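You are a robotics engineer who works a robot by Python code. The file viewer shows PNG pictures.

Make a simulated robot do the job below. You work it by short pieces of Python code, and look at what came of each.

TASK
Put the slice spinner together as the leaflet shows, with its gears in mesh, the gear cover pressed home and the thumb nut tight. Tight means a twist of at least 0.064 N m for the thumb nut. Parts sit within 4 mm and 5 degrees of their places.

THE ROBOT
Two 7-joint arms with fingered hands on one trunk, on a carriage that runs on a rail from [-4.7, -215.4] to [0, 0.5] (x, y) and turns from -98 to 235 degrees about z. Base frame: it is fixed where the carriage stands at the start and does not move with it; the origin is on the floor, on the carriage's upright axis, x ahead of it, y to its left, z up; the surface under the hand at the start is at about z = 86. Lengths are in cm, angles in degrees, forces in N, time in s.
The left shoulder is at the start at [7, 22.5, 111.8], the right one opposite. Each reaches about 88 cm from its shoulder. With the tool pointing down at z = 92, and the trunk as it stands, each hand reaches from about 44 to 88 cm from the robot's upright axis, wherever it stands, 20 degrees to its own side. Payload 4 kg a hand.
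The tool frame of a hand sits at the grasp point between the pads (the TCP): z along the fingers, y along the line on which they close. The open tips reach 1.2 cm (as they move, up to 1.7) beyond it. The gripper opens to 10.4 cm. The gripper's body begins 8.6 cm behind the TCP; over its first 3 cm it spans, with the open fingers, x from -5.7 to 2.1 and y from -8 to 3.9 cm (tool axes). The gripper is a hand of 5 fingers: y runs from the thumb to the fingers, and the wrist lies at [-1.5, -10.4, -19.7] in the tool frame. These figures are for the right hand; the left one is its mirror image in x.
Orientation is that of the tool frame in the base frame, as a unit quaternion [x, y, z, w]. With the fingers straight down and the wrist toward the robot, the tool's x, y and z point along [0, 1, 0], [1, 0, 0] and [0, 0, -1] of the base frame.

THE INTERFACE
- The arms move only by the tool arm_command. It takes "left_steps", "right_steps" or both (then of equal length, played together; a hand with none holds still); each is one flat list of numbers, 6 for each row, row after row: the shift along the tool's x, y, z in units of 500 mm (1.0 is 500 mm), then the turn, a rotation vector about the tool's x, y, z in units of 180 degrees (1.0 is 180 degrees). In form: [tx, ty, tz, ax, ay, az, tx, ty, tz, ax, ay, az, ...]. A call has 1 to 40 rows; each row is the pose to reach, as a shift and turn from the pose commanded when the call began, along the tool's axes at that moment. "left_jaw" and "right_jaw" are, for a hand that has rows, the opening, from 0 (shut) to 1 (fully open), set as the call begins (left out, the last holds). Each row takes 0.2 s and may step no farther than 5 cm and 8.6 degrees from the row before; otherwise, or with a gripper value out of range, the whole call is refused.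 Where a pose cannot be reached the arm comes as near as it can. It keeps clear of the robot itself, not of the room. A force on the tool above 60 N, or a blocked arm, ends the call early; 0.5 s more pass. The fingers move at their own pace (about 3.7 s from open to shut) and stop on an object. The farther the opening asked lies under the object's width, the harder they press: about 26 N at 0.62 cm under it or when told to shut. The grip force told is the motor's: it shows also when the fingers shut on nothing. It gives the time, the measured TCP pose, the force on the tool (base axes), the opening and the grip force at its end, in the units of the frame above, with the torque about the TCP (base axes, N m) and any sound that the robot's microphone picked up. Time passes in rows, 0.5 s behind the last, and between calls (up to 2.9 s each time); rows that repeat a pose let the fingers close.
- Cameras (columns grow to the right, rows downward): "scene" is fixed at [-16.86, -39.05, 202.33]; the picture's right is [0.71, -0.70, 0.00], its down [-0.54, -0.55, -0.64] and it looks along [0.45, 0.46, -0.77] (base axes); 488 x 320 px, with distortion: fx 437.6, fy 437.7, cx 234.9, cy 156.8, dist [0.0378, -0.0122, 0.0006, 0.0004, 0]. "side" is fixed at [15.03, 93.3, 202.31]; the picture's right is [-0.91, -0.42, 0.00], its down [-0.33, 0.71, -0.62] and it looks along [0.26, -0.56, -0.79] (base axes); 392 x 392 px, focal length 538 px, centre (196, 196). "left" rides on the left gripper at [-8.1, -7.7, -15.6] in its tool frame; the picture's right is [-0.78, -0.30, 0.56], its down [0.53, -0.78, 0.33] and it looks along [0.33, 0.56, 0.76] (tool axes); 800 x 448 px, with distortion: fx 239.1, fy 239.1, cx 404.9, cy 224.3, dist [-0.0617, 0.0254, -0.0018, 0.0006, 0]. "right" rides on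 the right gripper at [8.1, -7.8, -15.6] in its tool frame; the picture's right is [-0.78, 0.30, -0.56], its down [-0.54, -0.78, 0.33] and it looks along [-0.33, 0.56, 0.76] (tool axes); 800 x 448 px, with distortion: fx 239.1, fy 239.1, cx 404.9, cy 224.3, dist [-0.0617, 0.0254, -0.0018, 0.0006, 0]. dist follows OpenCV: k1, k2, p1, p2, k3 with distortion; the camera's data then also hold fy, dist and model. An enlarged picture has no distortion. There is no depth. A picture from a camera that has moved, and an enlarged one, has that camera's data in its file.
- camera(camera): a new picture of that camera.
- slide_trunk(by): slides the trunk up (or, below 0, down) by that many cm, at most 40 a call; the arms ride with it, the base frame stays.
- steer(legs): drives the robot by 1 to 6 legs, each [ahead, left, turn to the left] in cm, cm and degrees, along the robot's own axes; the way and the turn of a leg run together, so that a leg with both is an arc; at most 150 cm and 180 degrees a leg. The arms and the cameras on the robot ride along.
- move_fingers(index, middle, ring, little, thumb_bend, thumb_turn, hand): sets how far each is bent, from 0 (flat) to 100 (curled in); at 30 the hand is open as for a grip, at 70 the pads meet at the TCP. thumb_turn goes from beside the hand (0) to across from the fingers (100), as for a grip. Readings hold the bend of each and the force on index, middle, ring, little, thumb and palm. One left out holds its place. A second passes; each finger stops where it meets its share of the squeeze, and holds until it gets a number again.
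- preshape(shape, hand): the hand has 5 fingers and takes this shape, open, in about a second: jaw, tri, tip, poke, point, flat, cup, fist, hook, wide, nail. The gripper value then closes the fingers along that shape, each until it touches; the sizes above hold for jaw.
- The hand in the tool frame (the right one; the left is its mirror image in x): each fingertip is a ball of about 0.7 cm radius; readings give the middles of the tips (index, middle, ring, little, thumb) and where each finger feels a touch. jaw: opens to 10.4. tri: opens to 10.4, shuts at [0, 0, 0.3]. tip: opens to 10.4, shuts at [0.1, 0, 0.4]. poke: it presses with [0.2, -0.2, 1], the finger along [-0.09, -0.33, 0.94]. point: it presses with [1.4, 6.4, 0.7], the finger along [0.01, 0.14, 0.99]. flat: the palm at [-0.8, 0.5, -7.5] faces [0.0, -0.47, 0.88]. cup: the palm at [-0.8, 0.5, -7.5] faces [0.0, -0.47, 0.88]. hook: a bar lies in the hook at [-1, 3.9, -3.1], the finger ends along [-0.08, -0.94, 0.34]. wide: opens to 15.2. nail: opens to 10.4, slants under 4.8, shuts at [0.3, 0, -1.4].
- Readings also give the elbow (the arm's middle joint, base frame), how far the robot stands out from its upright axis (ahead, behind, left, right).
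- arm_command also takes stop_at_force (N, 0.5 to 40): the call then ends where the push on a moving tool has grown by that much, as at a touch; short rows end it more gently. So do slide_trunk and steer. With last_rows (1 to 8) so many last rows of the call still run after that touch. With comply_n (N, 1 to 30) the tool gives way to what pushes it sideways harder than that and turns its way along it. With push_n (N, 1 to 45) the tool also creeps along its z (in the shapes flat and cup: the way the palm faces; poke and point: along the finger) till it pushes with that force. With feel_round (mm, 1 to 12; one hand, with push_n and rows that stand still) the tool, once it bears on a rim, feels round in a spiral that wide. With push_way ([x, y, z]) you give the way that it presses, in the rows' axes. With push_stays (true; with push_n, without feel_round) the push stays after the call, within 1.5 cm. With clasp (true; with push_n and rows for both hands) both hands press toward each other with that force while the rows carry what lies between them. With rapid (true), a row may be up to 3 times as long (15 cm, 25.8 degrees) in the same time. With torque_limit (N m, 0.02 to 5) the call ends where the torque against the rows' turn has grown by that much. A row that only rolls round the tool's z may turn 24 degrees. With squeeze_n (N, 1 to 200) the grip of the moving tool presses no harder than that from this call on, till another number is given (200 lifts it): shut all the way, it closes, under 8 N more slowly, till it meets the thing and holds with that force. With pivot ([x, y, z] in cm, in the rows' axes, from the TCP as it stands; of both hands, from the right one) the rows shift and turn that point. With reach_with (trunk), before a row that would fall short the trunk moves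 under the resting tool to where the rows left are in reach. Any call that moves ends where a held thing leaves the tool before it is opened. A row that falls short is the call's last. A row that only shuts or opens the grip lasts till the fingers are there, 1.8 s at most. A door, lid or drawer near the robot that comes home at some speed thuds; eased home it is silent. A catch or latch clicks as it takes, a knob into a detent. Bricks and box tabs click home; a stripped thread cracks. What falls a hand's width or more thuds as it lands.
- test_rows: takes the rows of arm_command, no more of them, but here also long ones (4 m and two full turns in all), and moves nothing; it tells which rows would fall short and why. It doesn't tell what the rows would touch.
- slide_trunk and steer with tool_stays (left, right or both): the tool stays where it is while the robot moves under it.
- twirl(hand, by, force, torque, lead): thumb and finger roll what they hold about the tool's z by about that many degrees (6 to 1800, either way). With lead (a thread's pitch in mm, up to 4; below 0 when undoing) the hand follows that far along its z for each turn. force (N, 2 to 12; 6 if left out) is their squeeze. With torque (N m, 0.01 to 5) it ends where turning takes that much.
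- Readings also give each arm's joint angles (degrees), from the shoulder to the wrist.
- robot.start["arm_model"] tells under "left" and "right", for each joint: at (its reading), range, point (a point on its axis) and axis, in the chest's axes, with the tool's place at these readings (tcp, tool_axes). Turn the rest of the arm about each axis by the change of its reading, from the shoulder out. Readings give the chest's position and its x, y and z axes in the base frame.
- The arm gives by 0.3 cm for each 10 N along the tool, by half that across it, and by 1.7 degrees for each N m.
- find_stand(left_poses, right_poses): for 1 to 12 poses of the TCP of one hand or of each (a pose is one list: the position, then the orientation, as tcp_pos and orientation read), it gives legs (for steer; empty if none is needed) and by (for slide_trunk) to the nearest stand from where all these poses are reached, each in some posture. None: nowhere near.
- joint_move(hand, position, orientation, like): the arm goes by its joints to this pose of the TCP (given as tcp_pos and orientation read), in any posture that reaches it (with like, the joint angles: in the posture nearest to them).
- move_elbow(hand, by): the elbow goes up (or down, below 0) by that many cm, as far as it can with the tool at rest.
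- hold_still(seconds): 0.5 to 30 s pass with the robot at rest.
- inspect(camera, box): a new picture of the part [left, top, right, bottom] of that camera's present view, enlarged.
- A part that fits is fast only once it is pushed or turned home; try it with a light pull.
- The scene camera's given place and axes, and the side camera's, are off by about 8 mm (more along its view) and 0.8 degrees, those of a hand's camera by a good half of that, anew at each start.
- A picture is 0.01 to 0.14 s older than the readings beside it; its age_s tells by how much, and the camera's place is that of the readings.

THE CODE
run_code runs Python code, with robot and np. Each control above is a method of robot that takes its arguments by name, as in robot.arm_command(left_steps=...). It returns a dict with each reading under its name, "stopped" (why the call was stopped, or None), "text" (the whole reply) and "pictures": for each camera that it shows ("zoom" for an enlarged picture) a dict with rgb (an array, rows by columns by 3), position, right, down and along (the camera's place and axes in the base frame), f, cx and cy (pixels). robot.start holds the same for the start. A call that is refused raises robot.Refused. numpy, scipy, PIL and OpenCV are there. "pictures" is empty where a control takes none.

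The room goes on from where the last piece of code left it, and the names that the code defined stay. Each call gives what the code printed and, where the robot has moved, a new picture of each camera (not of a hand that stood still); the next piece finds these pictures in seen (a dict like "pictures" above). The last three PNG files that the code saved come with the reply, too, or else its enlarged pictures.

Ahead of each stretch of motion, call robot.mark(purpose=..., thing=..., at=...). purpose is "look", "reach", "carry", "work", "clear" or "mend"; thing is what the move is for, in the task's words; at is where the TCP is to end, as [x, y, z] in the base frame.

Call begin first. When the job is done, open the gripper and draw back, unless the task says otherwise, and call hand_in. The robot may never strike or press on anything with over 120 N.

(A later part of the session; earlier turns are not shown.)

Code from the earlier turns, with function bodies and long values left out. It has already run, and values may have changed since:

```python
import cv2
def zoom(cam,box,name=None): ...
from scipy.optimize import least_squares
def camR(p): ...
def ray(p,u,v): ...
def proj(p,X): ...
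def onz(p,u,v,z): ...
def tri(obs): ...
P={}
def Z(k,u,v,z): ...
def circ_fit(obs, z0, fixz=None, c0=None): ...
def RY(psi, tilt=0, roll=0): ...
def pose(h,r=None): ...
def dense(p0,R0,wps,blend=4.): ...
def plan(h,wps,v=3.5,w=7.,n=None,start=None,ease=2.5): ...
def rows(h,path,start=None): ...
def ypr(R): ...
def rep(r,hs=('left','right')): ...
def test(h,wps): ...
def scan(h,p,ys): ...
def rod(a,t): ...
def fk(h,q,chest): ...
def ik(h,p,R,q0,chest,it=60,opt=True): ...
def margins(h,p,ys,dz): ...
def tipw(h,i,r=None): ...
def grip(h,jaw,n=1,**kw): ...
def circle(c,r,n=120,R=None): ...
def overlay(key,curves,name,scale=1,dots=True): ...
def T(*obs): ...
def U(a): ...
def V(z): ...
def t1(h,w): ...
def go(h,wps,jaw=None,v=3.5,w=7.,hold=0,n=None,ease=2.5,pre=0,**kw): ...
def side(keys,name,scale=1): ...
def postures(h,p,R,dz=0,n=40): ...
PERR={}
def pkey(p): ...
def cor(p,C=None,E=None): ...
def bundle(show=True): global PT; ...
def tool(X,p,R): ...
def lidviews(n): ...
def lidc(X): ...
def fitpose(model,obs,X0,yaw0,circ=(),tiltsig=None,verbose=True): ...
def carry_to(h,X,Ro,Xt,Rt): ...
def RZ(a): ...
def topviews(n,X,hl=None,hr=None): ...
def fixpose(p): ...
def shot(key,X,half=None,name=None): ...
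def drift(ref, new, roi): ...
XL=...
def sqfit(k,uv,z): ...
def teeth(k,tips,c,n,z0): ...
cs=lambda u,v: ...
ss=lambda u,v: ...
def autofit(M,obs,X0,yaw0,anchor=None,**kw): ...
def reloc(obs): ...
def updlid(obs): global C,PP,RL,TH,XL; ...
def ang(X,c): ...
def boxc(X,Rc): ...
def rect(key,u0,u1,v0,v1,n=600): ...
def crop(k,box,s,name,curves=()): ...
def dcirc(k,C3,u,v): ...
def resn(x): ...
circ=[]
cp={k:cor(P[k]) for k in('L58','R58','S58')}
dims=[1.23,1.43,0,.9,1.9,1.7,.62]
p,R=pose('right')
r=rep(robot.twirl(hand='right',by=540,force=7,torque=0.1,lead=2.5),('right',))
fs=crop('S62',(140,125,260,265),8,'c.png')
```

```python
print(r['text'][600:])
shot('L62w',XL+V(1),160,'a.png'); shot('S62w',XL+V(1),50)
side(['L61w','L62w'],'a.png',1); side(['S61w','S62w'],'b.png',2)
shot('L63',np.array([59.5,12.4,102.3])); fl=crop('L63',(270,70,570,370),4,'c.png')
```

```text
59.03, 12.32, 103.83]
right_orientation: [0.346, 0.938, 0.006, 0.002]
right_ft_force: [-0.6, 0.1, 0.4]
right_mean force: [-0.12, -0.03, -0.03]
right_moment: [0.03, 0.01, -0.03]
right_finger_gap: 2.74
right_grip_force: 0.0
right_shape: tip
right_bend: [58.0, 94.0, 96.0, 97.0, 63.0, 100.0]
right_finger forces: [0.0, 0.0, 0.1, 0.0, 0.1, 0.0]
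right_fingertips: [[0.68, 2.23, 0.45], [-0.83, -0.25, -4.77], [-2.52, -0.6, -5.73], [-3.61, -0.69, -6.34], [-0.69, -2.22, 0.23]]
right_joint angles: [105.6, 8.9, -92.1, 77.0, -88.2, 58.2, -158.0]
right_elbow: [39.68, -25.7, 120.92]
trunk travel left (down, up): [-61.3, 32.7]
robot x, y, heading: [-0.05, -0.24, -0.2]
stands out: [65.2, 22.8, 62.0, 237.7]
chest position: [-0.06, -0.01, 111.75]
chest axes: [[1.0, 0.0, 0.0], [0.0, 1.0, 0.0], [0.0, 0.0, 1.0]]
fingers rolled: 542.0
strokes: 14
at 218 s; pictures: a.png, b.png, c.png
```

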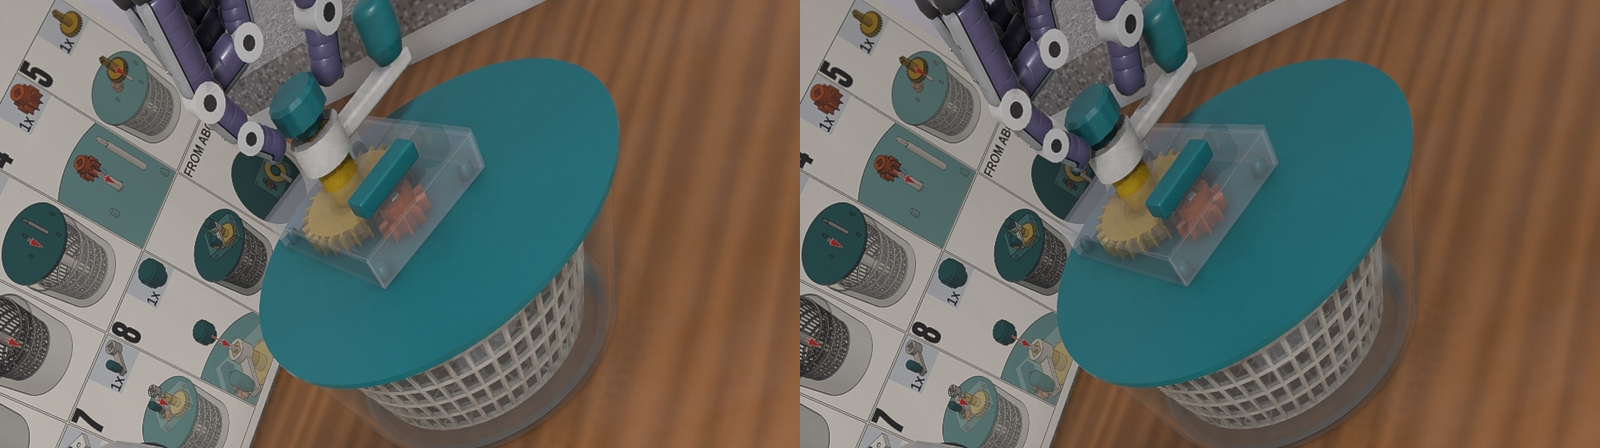

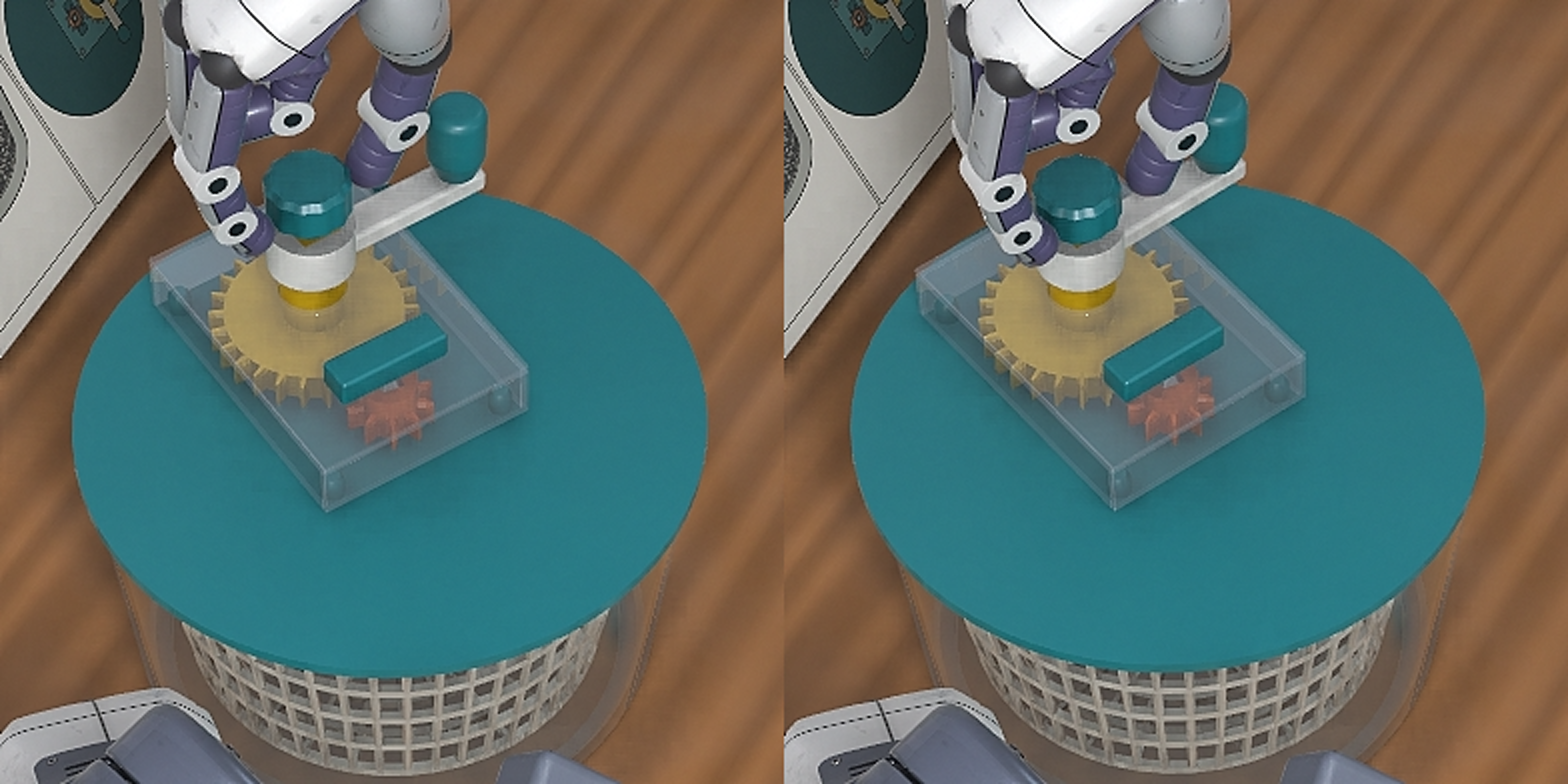

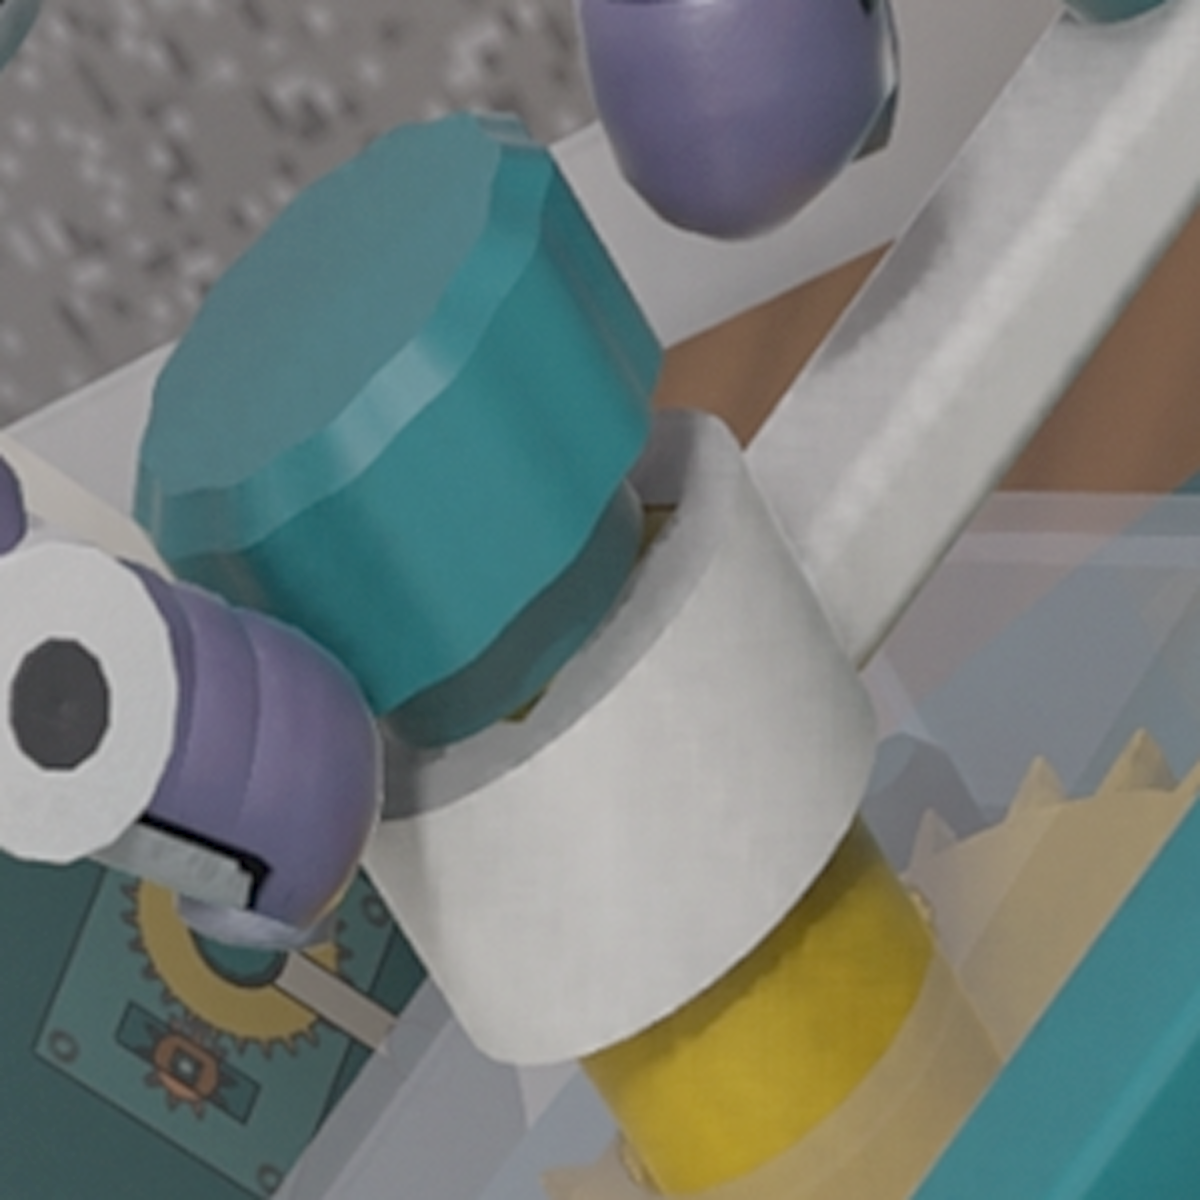

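```python
print(pkey(P['L58']),pkey(P['L62']),pkey(P['L63']))
for k in ('L59','L60','L61','L62','L63'): PERR[pkey(P[k])]=PERR[pkey(P['L58'])]
fl=lambda u,v:((u+.5)/4-.5+270,(v+.5)/4-.5+70)
def fitnut(kL,kS,top,bot,topS,X0):
    global circ,cp
    circ=[((0,0,1.97),0,kL,*fl(u,v)) for u,v in top]+[((0,0,0),0,kL,*fl(u,v)) for u,v in bot]+[((0,0,1.97),0,kS,*fs(u,v)) for u,v in topS]
    cp={k:cor(P[k]) for k in(kL,kS)}
    s=least_squares(lambda x:resn(np.r_[x,0,0,dims]),X0,loss='soft_l1',f_scale=1.5); print(s.x.round(3),s.fun.round(1)); return s.x
n60=fitnut('L60','S60',[(678,383),(657,440),(578,545),(485,672),(385,727),(322,725),(308,690),(340,595),(420,485),(500,405),(585,352),(655,346)],[(590,997),(640,985),(700,945),(760,885),(800,830),(819,775)],[(228,555),(300,648),(430,685),(548,670),(645,605),(682,525),(665,430),(470,347),(350,362),(240,450)],[59.1,12,102.7])
n61=fitnut('L61','S61',[(693,425),(672,480),(595,585),(500,708),(400,765),(338,765),(325,725),(357,630),(437,520),(517,443),(605,392),(672,388)],[(605,1035),(655,1022),(715,983),(775,922),(812,870),(832,815)],[(232,590),(300,680),(430,716),(550,703),(650,640),(688,560),(672,465),(480,380),(355,395),(245,482)],[59.1,12,102.7])
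n62=fitnut('L62','S62',[(641,520),(627,575),(555,700),(455,805),(375,863),(298,872),(283,840),(300,755),(365,655),(445,570),(535,508),(608,490)],[(570,1123),(620,1108),(680,1068),(730,1012),(765,960),(782,905)],[(140,610),(170,690),(260,735),(375,750),(490,722),(565,665),(600,590),(565,500),(490,435),(380,412),(255,435),(165,505)],[59.5,12.3,102.5])
print('corner 60',T(('L60',*fl(724,1048)),('S60',*fs(438,970))))
print('corner 61',T(('L61',*fl(718,1049)),('S61',*fs(446,975))))
print('corner 62',T(('L62',*fl(663,1099)),('S62',*fs(373,983))))
```

```text
('left', np.float64(38.74), np.float64(39.72), np.float64(117.31)) ('left', np.float64(38.74), np.float64(39.71), np.float64(117.31)) ('left', np.float64(38.74), np.float64(39.71), np.float64(117.31))
[ 59.246  11.954 102.764] [-0.  -2.4 -6.  -0.  -0.4  0.1  0.  -0.7 -1.1 -0.3 -0.1 -0.4  0.3  0.3  0.  -0.   0.5  0.2 -1.  -0.3 -0.2  0.1 -0.1 -0.2  0.9 -0.3  0.1 -0.5  0. ]
[ 59.203  11.98  102.556] [ 0.  -2.6 -5.9 -1.  -0.8  0.3 -0.4 -0.6 -0.7 -0.2 -0.3 -0.2  0.7  0.6  0.5  0.3  0.6  0.3 -0.6  0.  -0.4 -0.1 -0.1 -0.2  0.8 -0.2  0.1 -0.3  0. ]
[ 59.635  12.209 102.324] [ 0.3 -2.2 -2.6 -1.9 -0.   0.9 -0.6 -0.5 -0.9 -0.6 -0.5  0.  -0.5  0.1  0.6  0.1  0.4  0.1 -1.   0.6 -0.4 -0.4 -0.3 -0.1  0.2 -0.8  0.1 -0.  -0.1 -0.6  0. ]
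corner 60 (array([ 58.882,  13.012, 102.351]), array([0.006, 0.006]))
corner 61 (array([ 58.825,  13.033, 102.358]), array([0.008, 0.008]))
corner 62 (array([ 59.151,  13.241, 102.353]), array([0.007, 0.007]))
at 218 s; pictures: none, as the robot has not moved
```

```python
robot.mark(purpose='work',thing='thumb nut',at=[59.45,12.4,103.85])
p,R=pose('right')
r=go('right',[(np.array([59.44,12.40,103.87]),R)],v=.3,stop_at_force=3.)
r=rep(robot.twirl(hand='right',by=150,force=10,torque=0.1,lead=1.5),('right',))
topviews(64,np.array([59.2,12.05,104.3]))
fl=crop('L64',(270,70,570,370),4,'a.png');fr=crop('R64',(160,20,620,380),2,'b.png');fs=crop('S64',(140,125,260,265),8,'c.png')
```

```text
t 219.6 stopped: None chest [-0.06, -0.01, 111.75]
   right joints allow a turn about the tool's z of [90.0, 0.0]
  right [59.45, 12.41, 103.75] [49.5  -0.72  0.02] F [0.5, -0.5, -0.1] M [0.01, 0.02, 0.02] gap 3.0 grip 0.1 tip
    ff [0.0, 0.0, 0.1, 0.0, 0.1, 0.0] tips [[0.02, 2.43, 0.39], [-0.92, -0.36, -4.73], [-2.45, -0.75, -5.49], [-3.62, -0.86, -6.17], [-0.04, -2.43, 0.24]] q [105.4, 8.3, -92.0, 75.7, -88.0, 58.3, -158.9] elbow [39.69, -25.68, 121.01]
t 230.4 stopped: None chest [-0.06, -0.01, 111.75]
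   left_mean force [-0.02, 0.01, -0.04]
   right_mean force [-0.4, -0.03, 0.0]
   fingers rolled 151.0
   strokes 4
  right [59.37, 12.55, 103.75] [49.5  -0.72  0.02] F [-0.4, 0.1, -0.6] M [-0.02, -0.04, -0.01] gap 2.85 grip 0.0 tip
    ff [0.0, 0.0, 0.0, 0.0, 0.0, 0.0] tips [[0.59, 2.12, 0.37], [-0.85, -0.34, -5.09], [-2.5, -0.69, -5.79], [-3.74, -0.75, -6.49], [-0.63, -2.24, 0.28]] q [105.3, 8.3, -92.1, 75.7, -88.0, 58.2, -158.8] elbow [39.61, -25.51, 120.77]
at 230 s; pictures: scene, right, side, a.png, b.png, c.png
```

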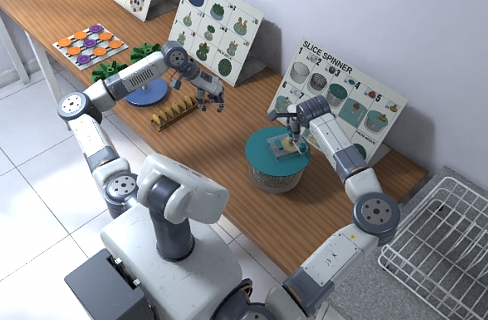

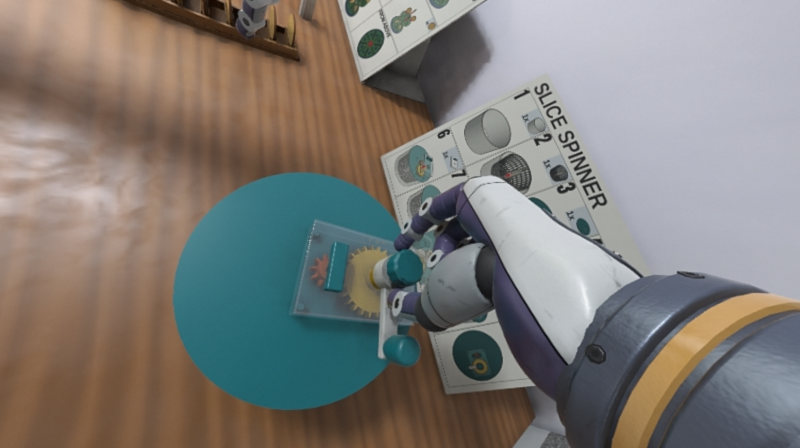

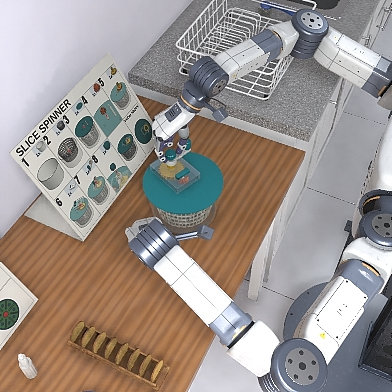

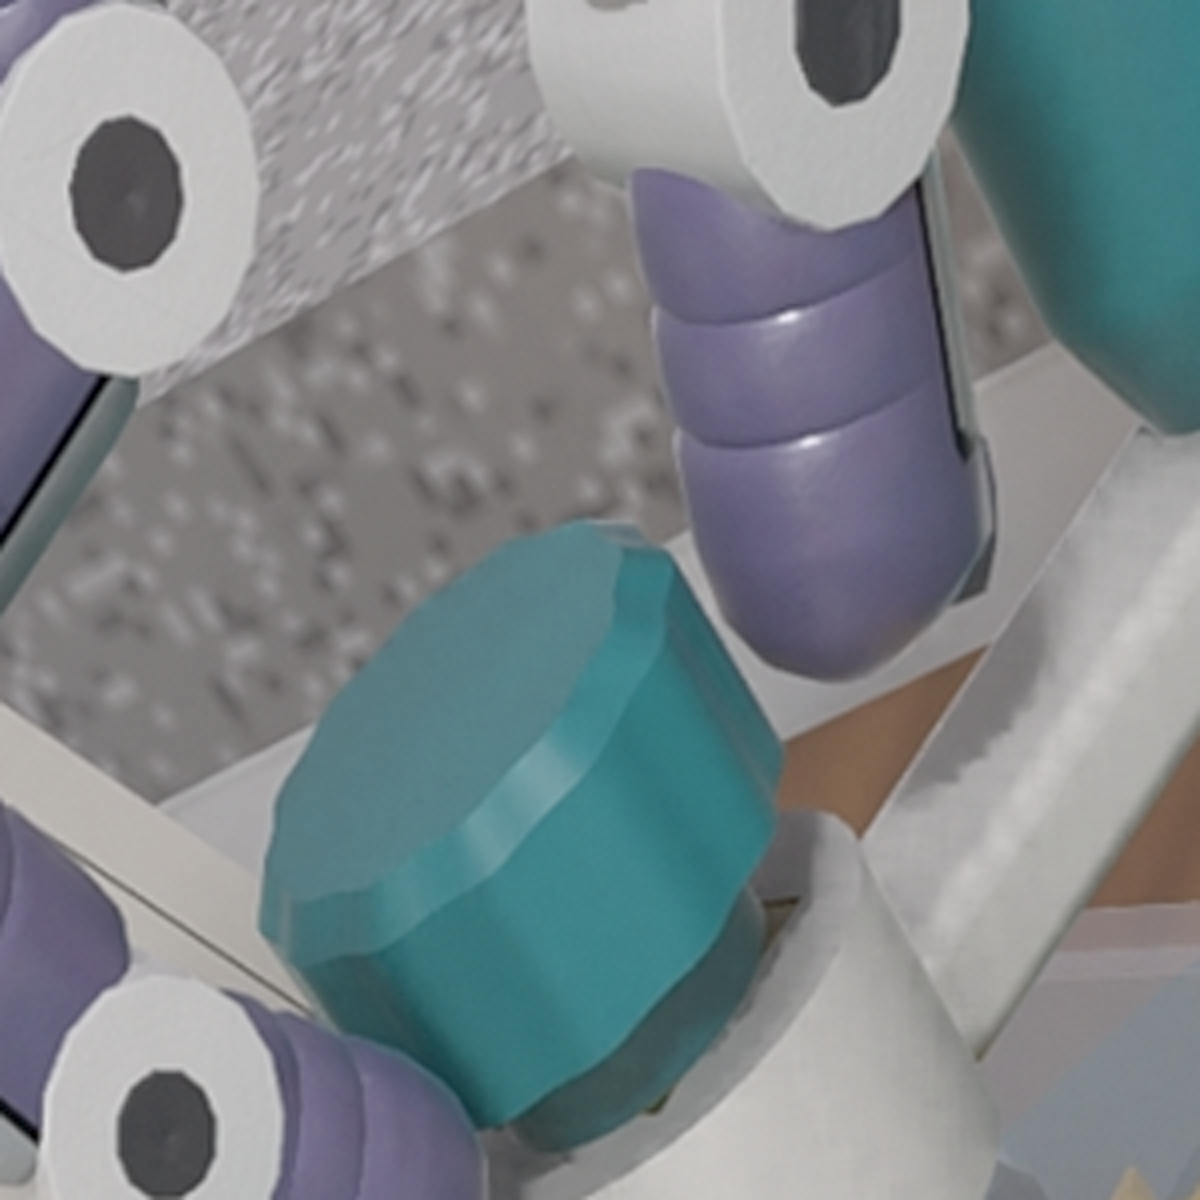

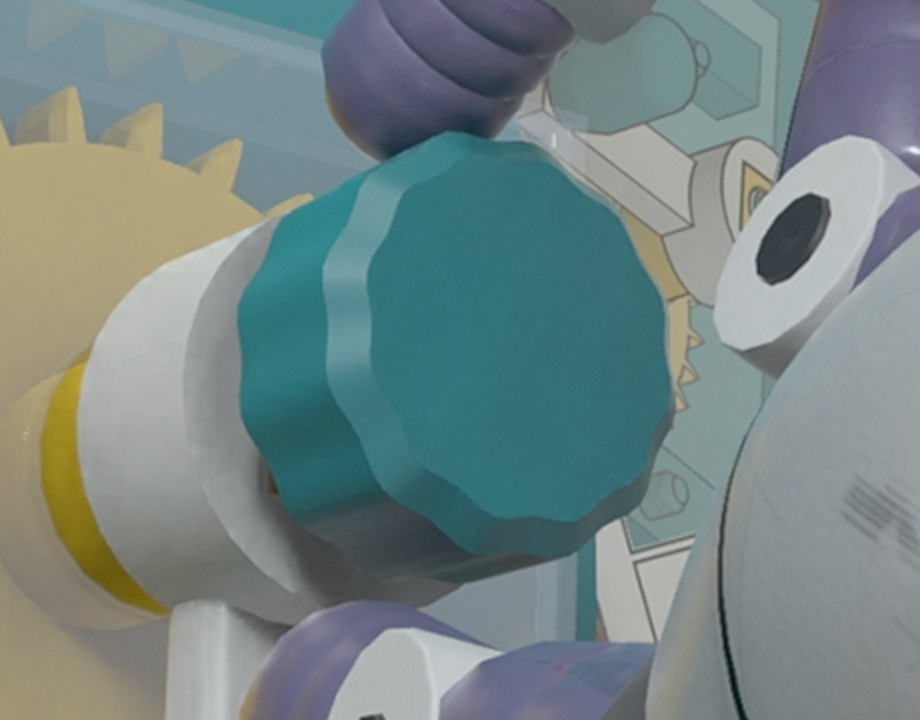

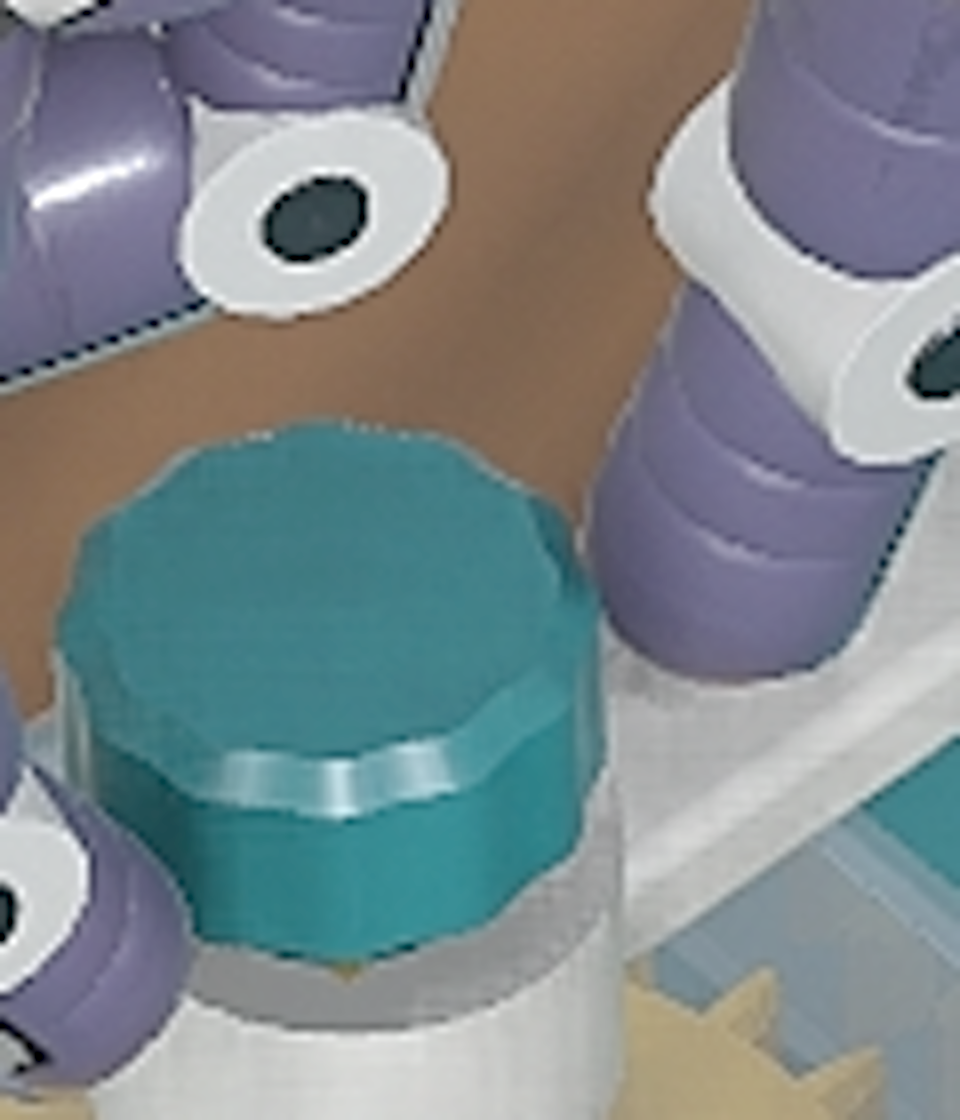

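```python
PERR[pkey(P['L64'])]=PERR[pkey(P['L58'])]
def track(k0,k1,c,hs,s,g):
    a=cv2.resize(P[k0]['rgb'],None,fx=8,fy=8,interpolation=cv2.INTER_CUBIC); b=cv2.resize(P[k1]['rgb'],None,fx=8,fy=8,interpolation=cv2.INTER_CUBIC)
n64=fitnut('L64','S64',[(621,550),(608,612),(540,730),(440,838),(365,888),(283,902),(265,875),(278,790),(345,688),(425,600),(515,538),(585,520)],[(553,1153),(603,1137),(660,1097),(710,1042),(745,990),(765,932)],[(105,625),(135,700),(225,748),(340,757),(455,730),(530,670),(562,595),(525,505),(445,432),(335,420),(210,443),(120,515)],[59.5,12.3,102.5])
print('corner 64',T(('L64',*fl(655,1115)),('S64',*fs(349,984))))
shot('L65',np.array([59.6,12.4,102.3])); crop('L65',(270,70,570,370),4,'c.png')
shot('C65',np.array([59.6,12.4,102.3])); side(['C65'],'b.png',3)
```

```text
[ 59.794  12.366 102.342] [ 0.1 -1.6 -1.8 -0.7 -0.2  0.7 -0.2 -0.1 -1.1 -0.4 -0.3 -0.1  0.   0.4  0.4 -0.1  0.1  0.3 -1.5  0.3 -0.  -0.5  0.   0.2  0.5 -0.5  1.1 -0.1  0.1 -0.4  0. ]
corner 64 (array([ 59.259,  13.323, 102.372]), array([0.015, 0.015]))
at 230 s; pictures: c.png, b.png
```

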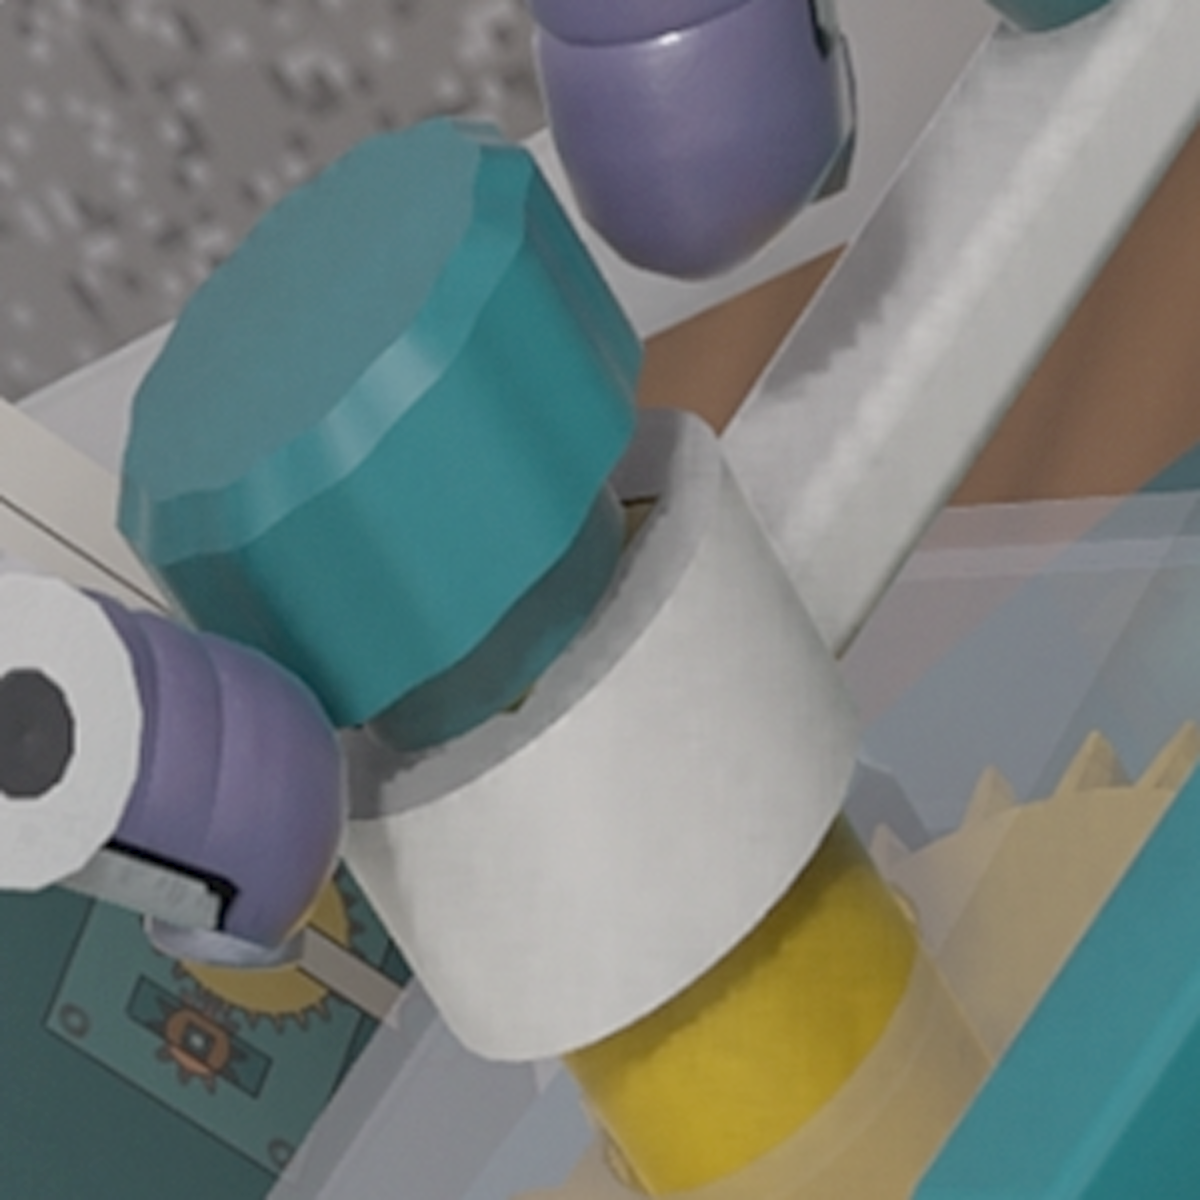

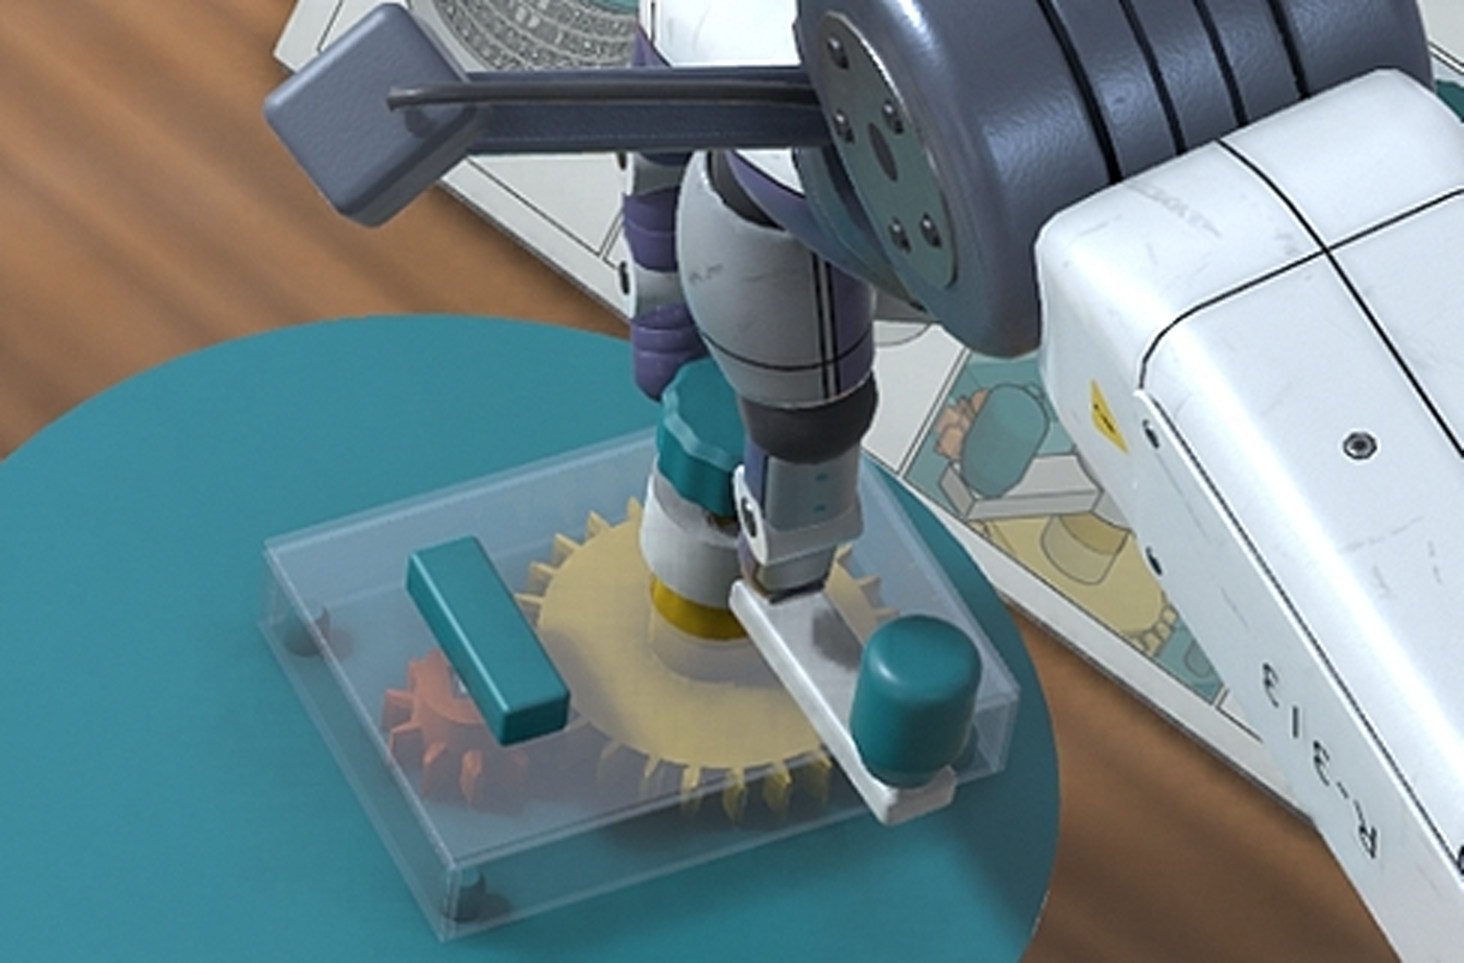

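```python
def mk(x0,y0,s): return lambda u,v:((u+.5)/s-.5+x0,(v+.5)/s-.5+y0)
def ring(k,f,uv,z):
    Qq=np.array([Z(k,*f(u,v),z) for u,v in uv])[:,:2]
    s=least_squares(lambda x:np.linalg.norm(Qq-x[:2],axis=1)-x[2],np.r_[Qq.mean(0),1.2]); d=Qq-s.x[:2]
    ph=np.degrees(np.angle(np.exp(12j*np.arctan2(d[:,1],d[:,0])).sum()))/12
    return s.x,ph
Rw=pose('right')[1]
for k,f,uv,z,tp in [('R60',mk(200,50,2),[(283,332),(294,235),(338,172),(412,148),(492,168),(556,232),(588,335),(584,420),(542,497),(470,523),(388,505),(318,435)],102.76+1.9,[59.02,12.31,104.29]),
  ('R62',mk(160,20,2),[(364,370),(367,265),(405,198),(470,168),(550,182),(615,238),(657,330),(658,425),(625,500),(558,536),(478,527),(408,468)],102.33+1.9,[59.03,12.32,103.83]),
  ('R64',mk(160,20,2),[(371,372),(371,262),(404,192),(468,153),(545,160),(615,210),(660,295),(671,395),(645,475),(580,519),(500,519),(425,468)],102.33+1.9,[59.37,12.55,103.75])]:
    x,ph=ring(k,f,uv,z); print(k,x.round(2),round(ph,1),tool(np.r_[x[:2],z],np.array(tp),Rw))
print(pose('right')[0])
shot('S64w',XL+V(1),50); side(['S62w','S64w'],'a.png',2)
```

```text
R60 [59.3  12.04  1.23] -10.8 [-0.39 -0.01 -0.37]
R62 [59.68 12.33  1.24] -5.2 [-0.49  0.43 -0.39]
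R64 [59.74 12.4   1.23] -0.1 [-0.38  0.13 -0.48]
[ 59.37  12.55 103.75]
at 230 s; pictures: a.png
```

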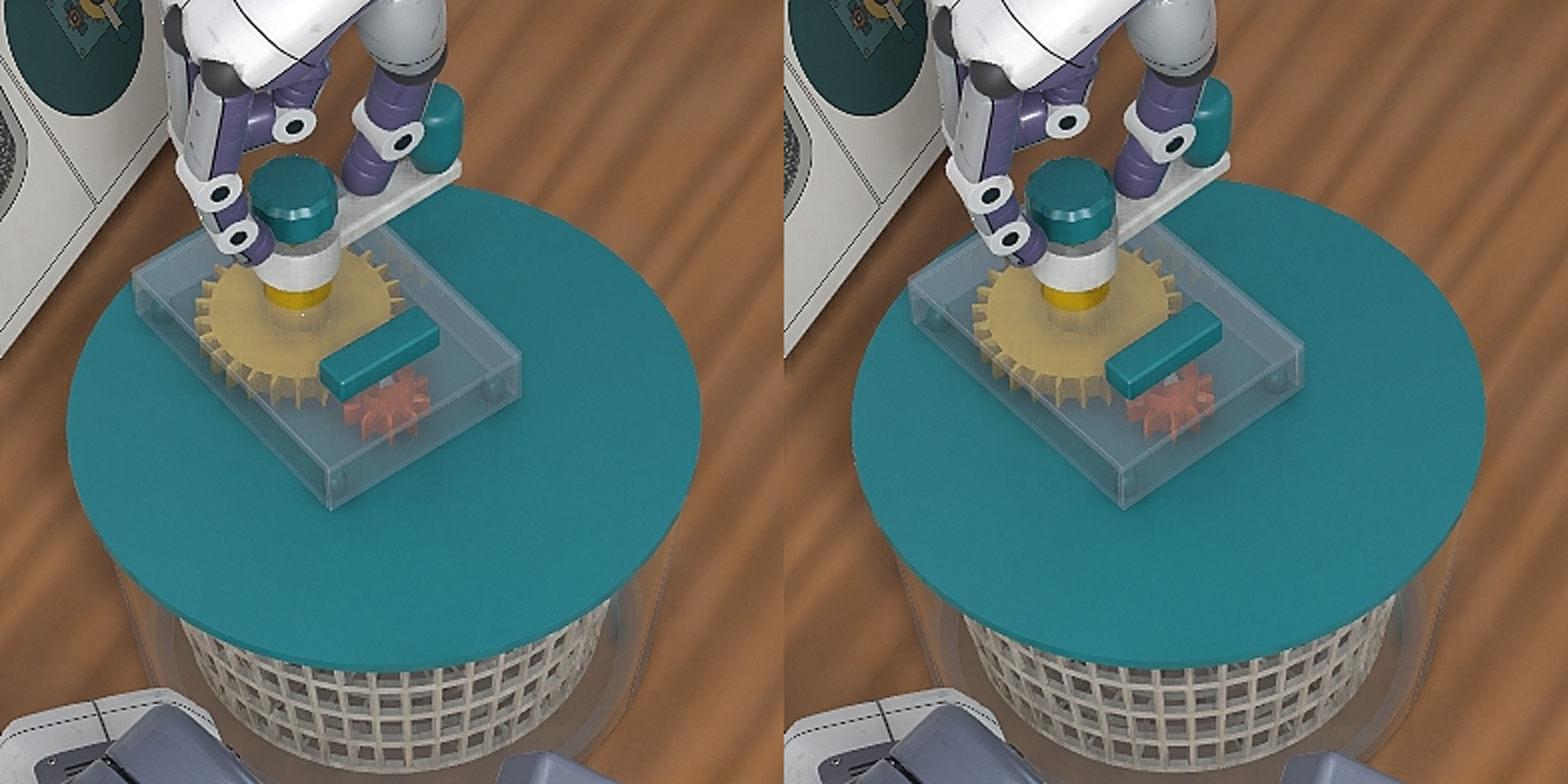

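```python
robot.mark(purpose='work',thing='thumb nut',at=[59.57,12.55,103.8])
p,R=pose('right')
r=go('right',[(np.array([59.56,12.54,103.80]),R)],v=.3,jaw=0,hold=5,squeeze_n=22)
topviews(66,np.array([59.6,12.4,103.3]))
```

```text
t 232.8 stopped: None chest [-0.05, 0.0, 111.89]
   left_mean force [-0.03, 0.02, -0.02]
   right_mean force [-2.6, 1.66, 0.76]
   right_touch [[-0.13, 1.51, 0.4], None, None, None, [-0.12, -1.09, 0.37]]
   right joints allow a turn about the tool's z of [90.0, 0.0]
  right [59.33, 12.54, 103.88] [50.12 -0.72  0.02] F [-2.6, 1.2, 0.7] M [-0.01, 0.05, 0.15] gap 1.96 grip 22.2 tip
    ff [22.4, 0.0, 0.0, 0.0, 21.1, 0.1] tips [[0.01, 1.89, 0.42], [-0.84, -0.27, -5.81], [-2.47, -0.43, -6.53], [-3.63, -0.71, -6.99], [-0.02, -1.59, 0.31]] q [105.2, 8.2, -91.9, 75.4, -87.7, 58.3, -159.5] elbow [39.63, -25.28, 120.55]
at 233 s; pictures: scene, right, side, a.png, b.png, c.png
```

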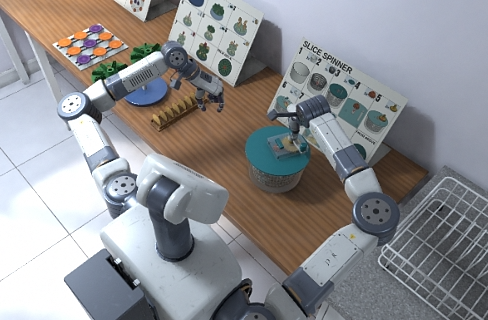

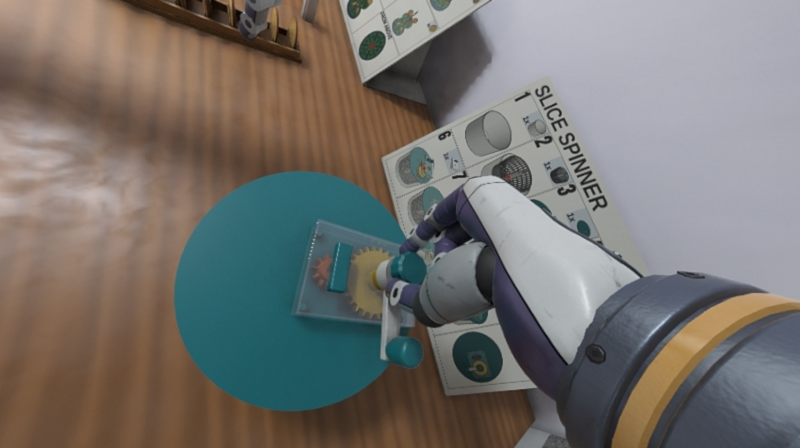

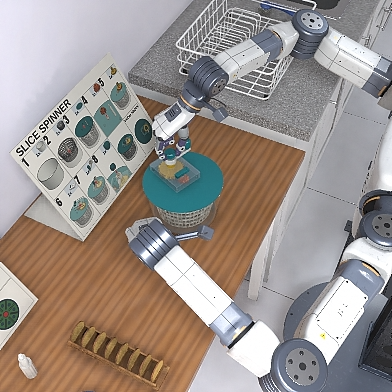

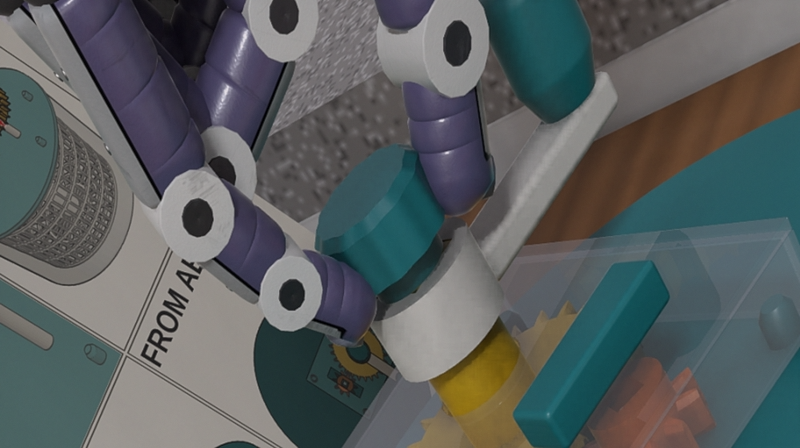

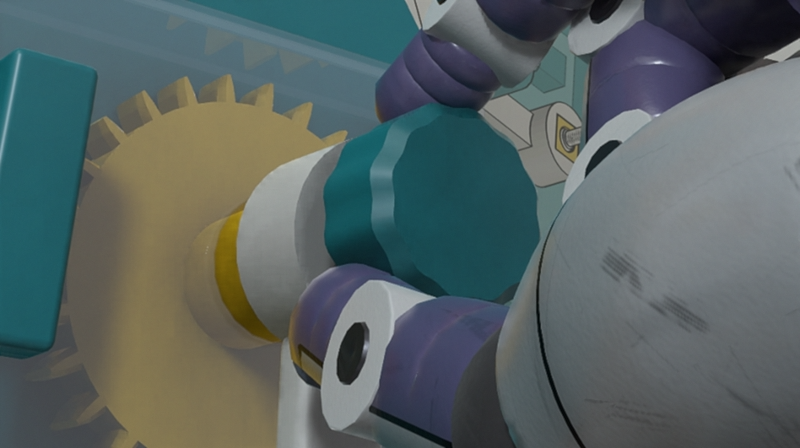

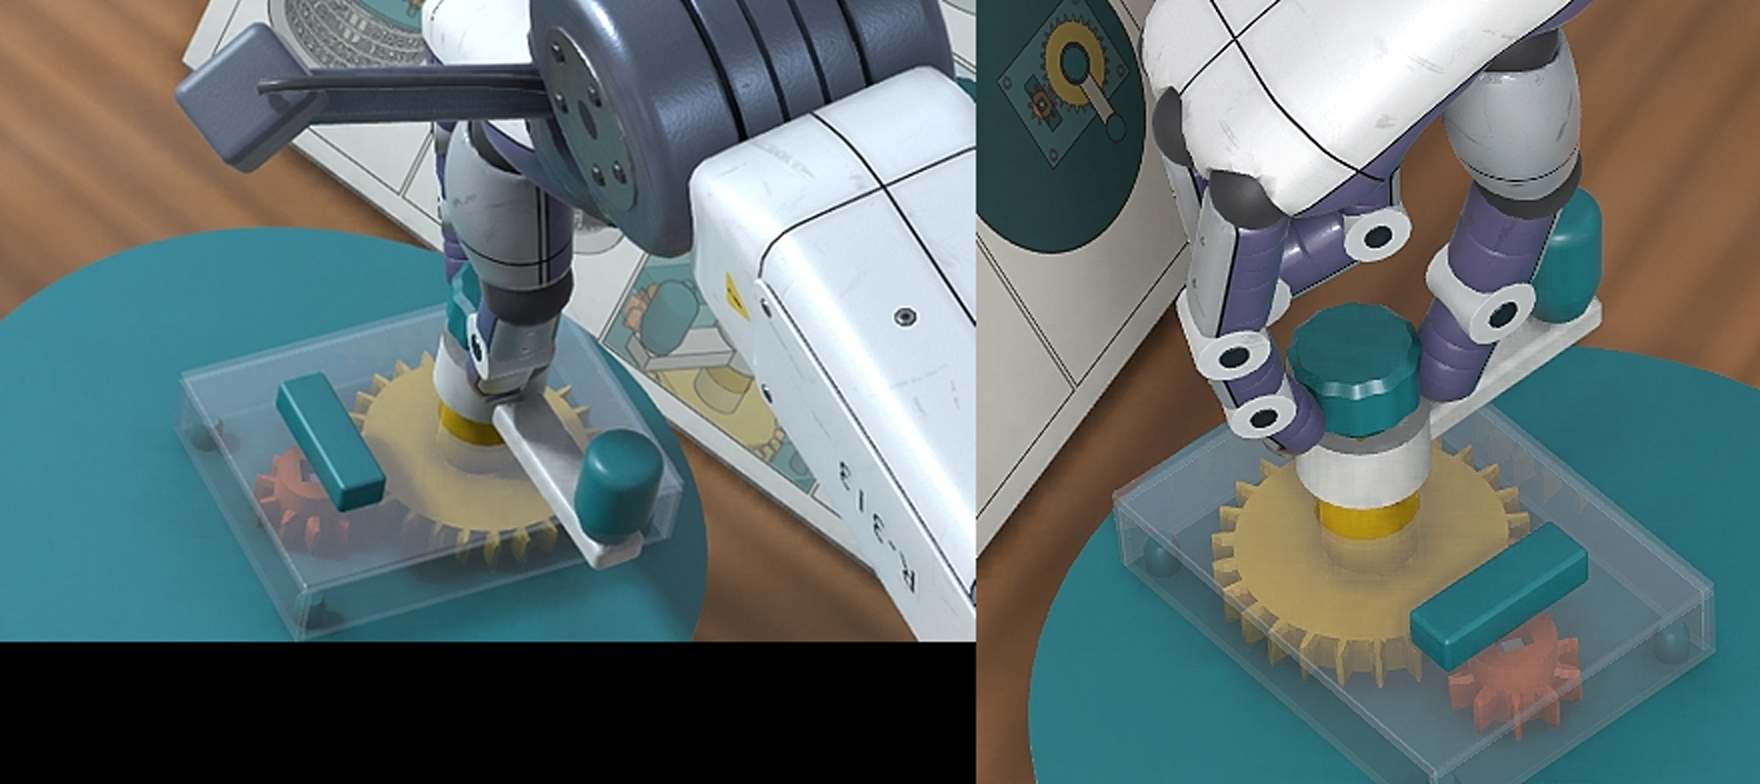

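```python
for i in range(4):
    c=robot.camera(camera='right'); print({k:v for k,v in c.items() if k in('time_s','right_moment','right_ft_force')}, c['text'][:150].replace('\n',' | '))
shot('S66w',XL+V(1),50); side(['S64w','S66w'],'a.png',2)
fr=crop('R66',(160,20,620,380),2,'b.png')
```

```text
{} taken
{} taken
{} taken
{} taken
at 233 s; pictures: a.png, b.png
```

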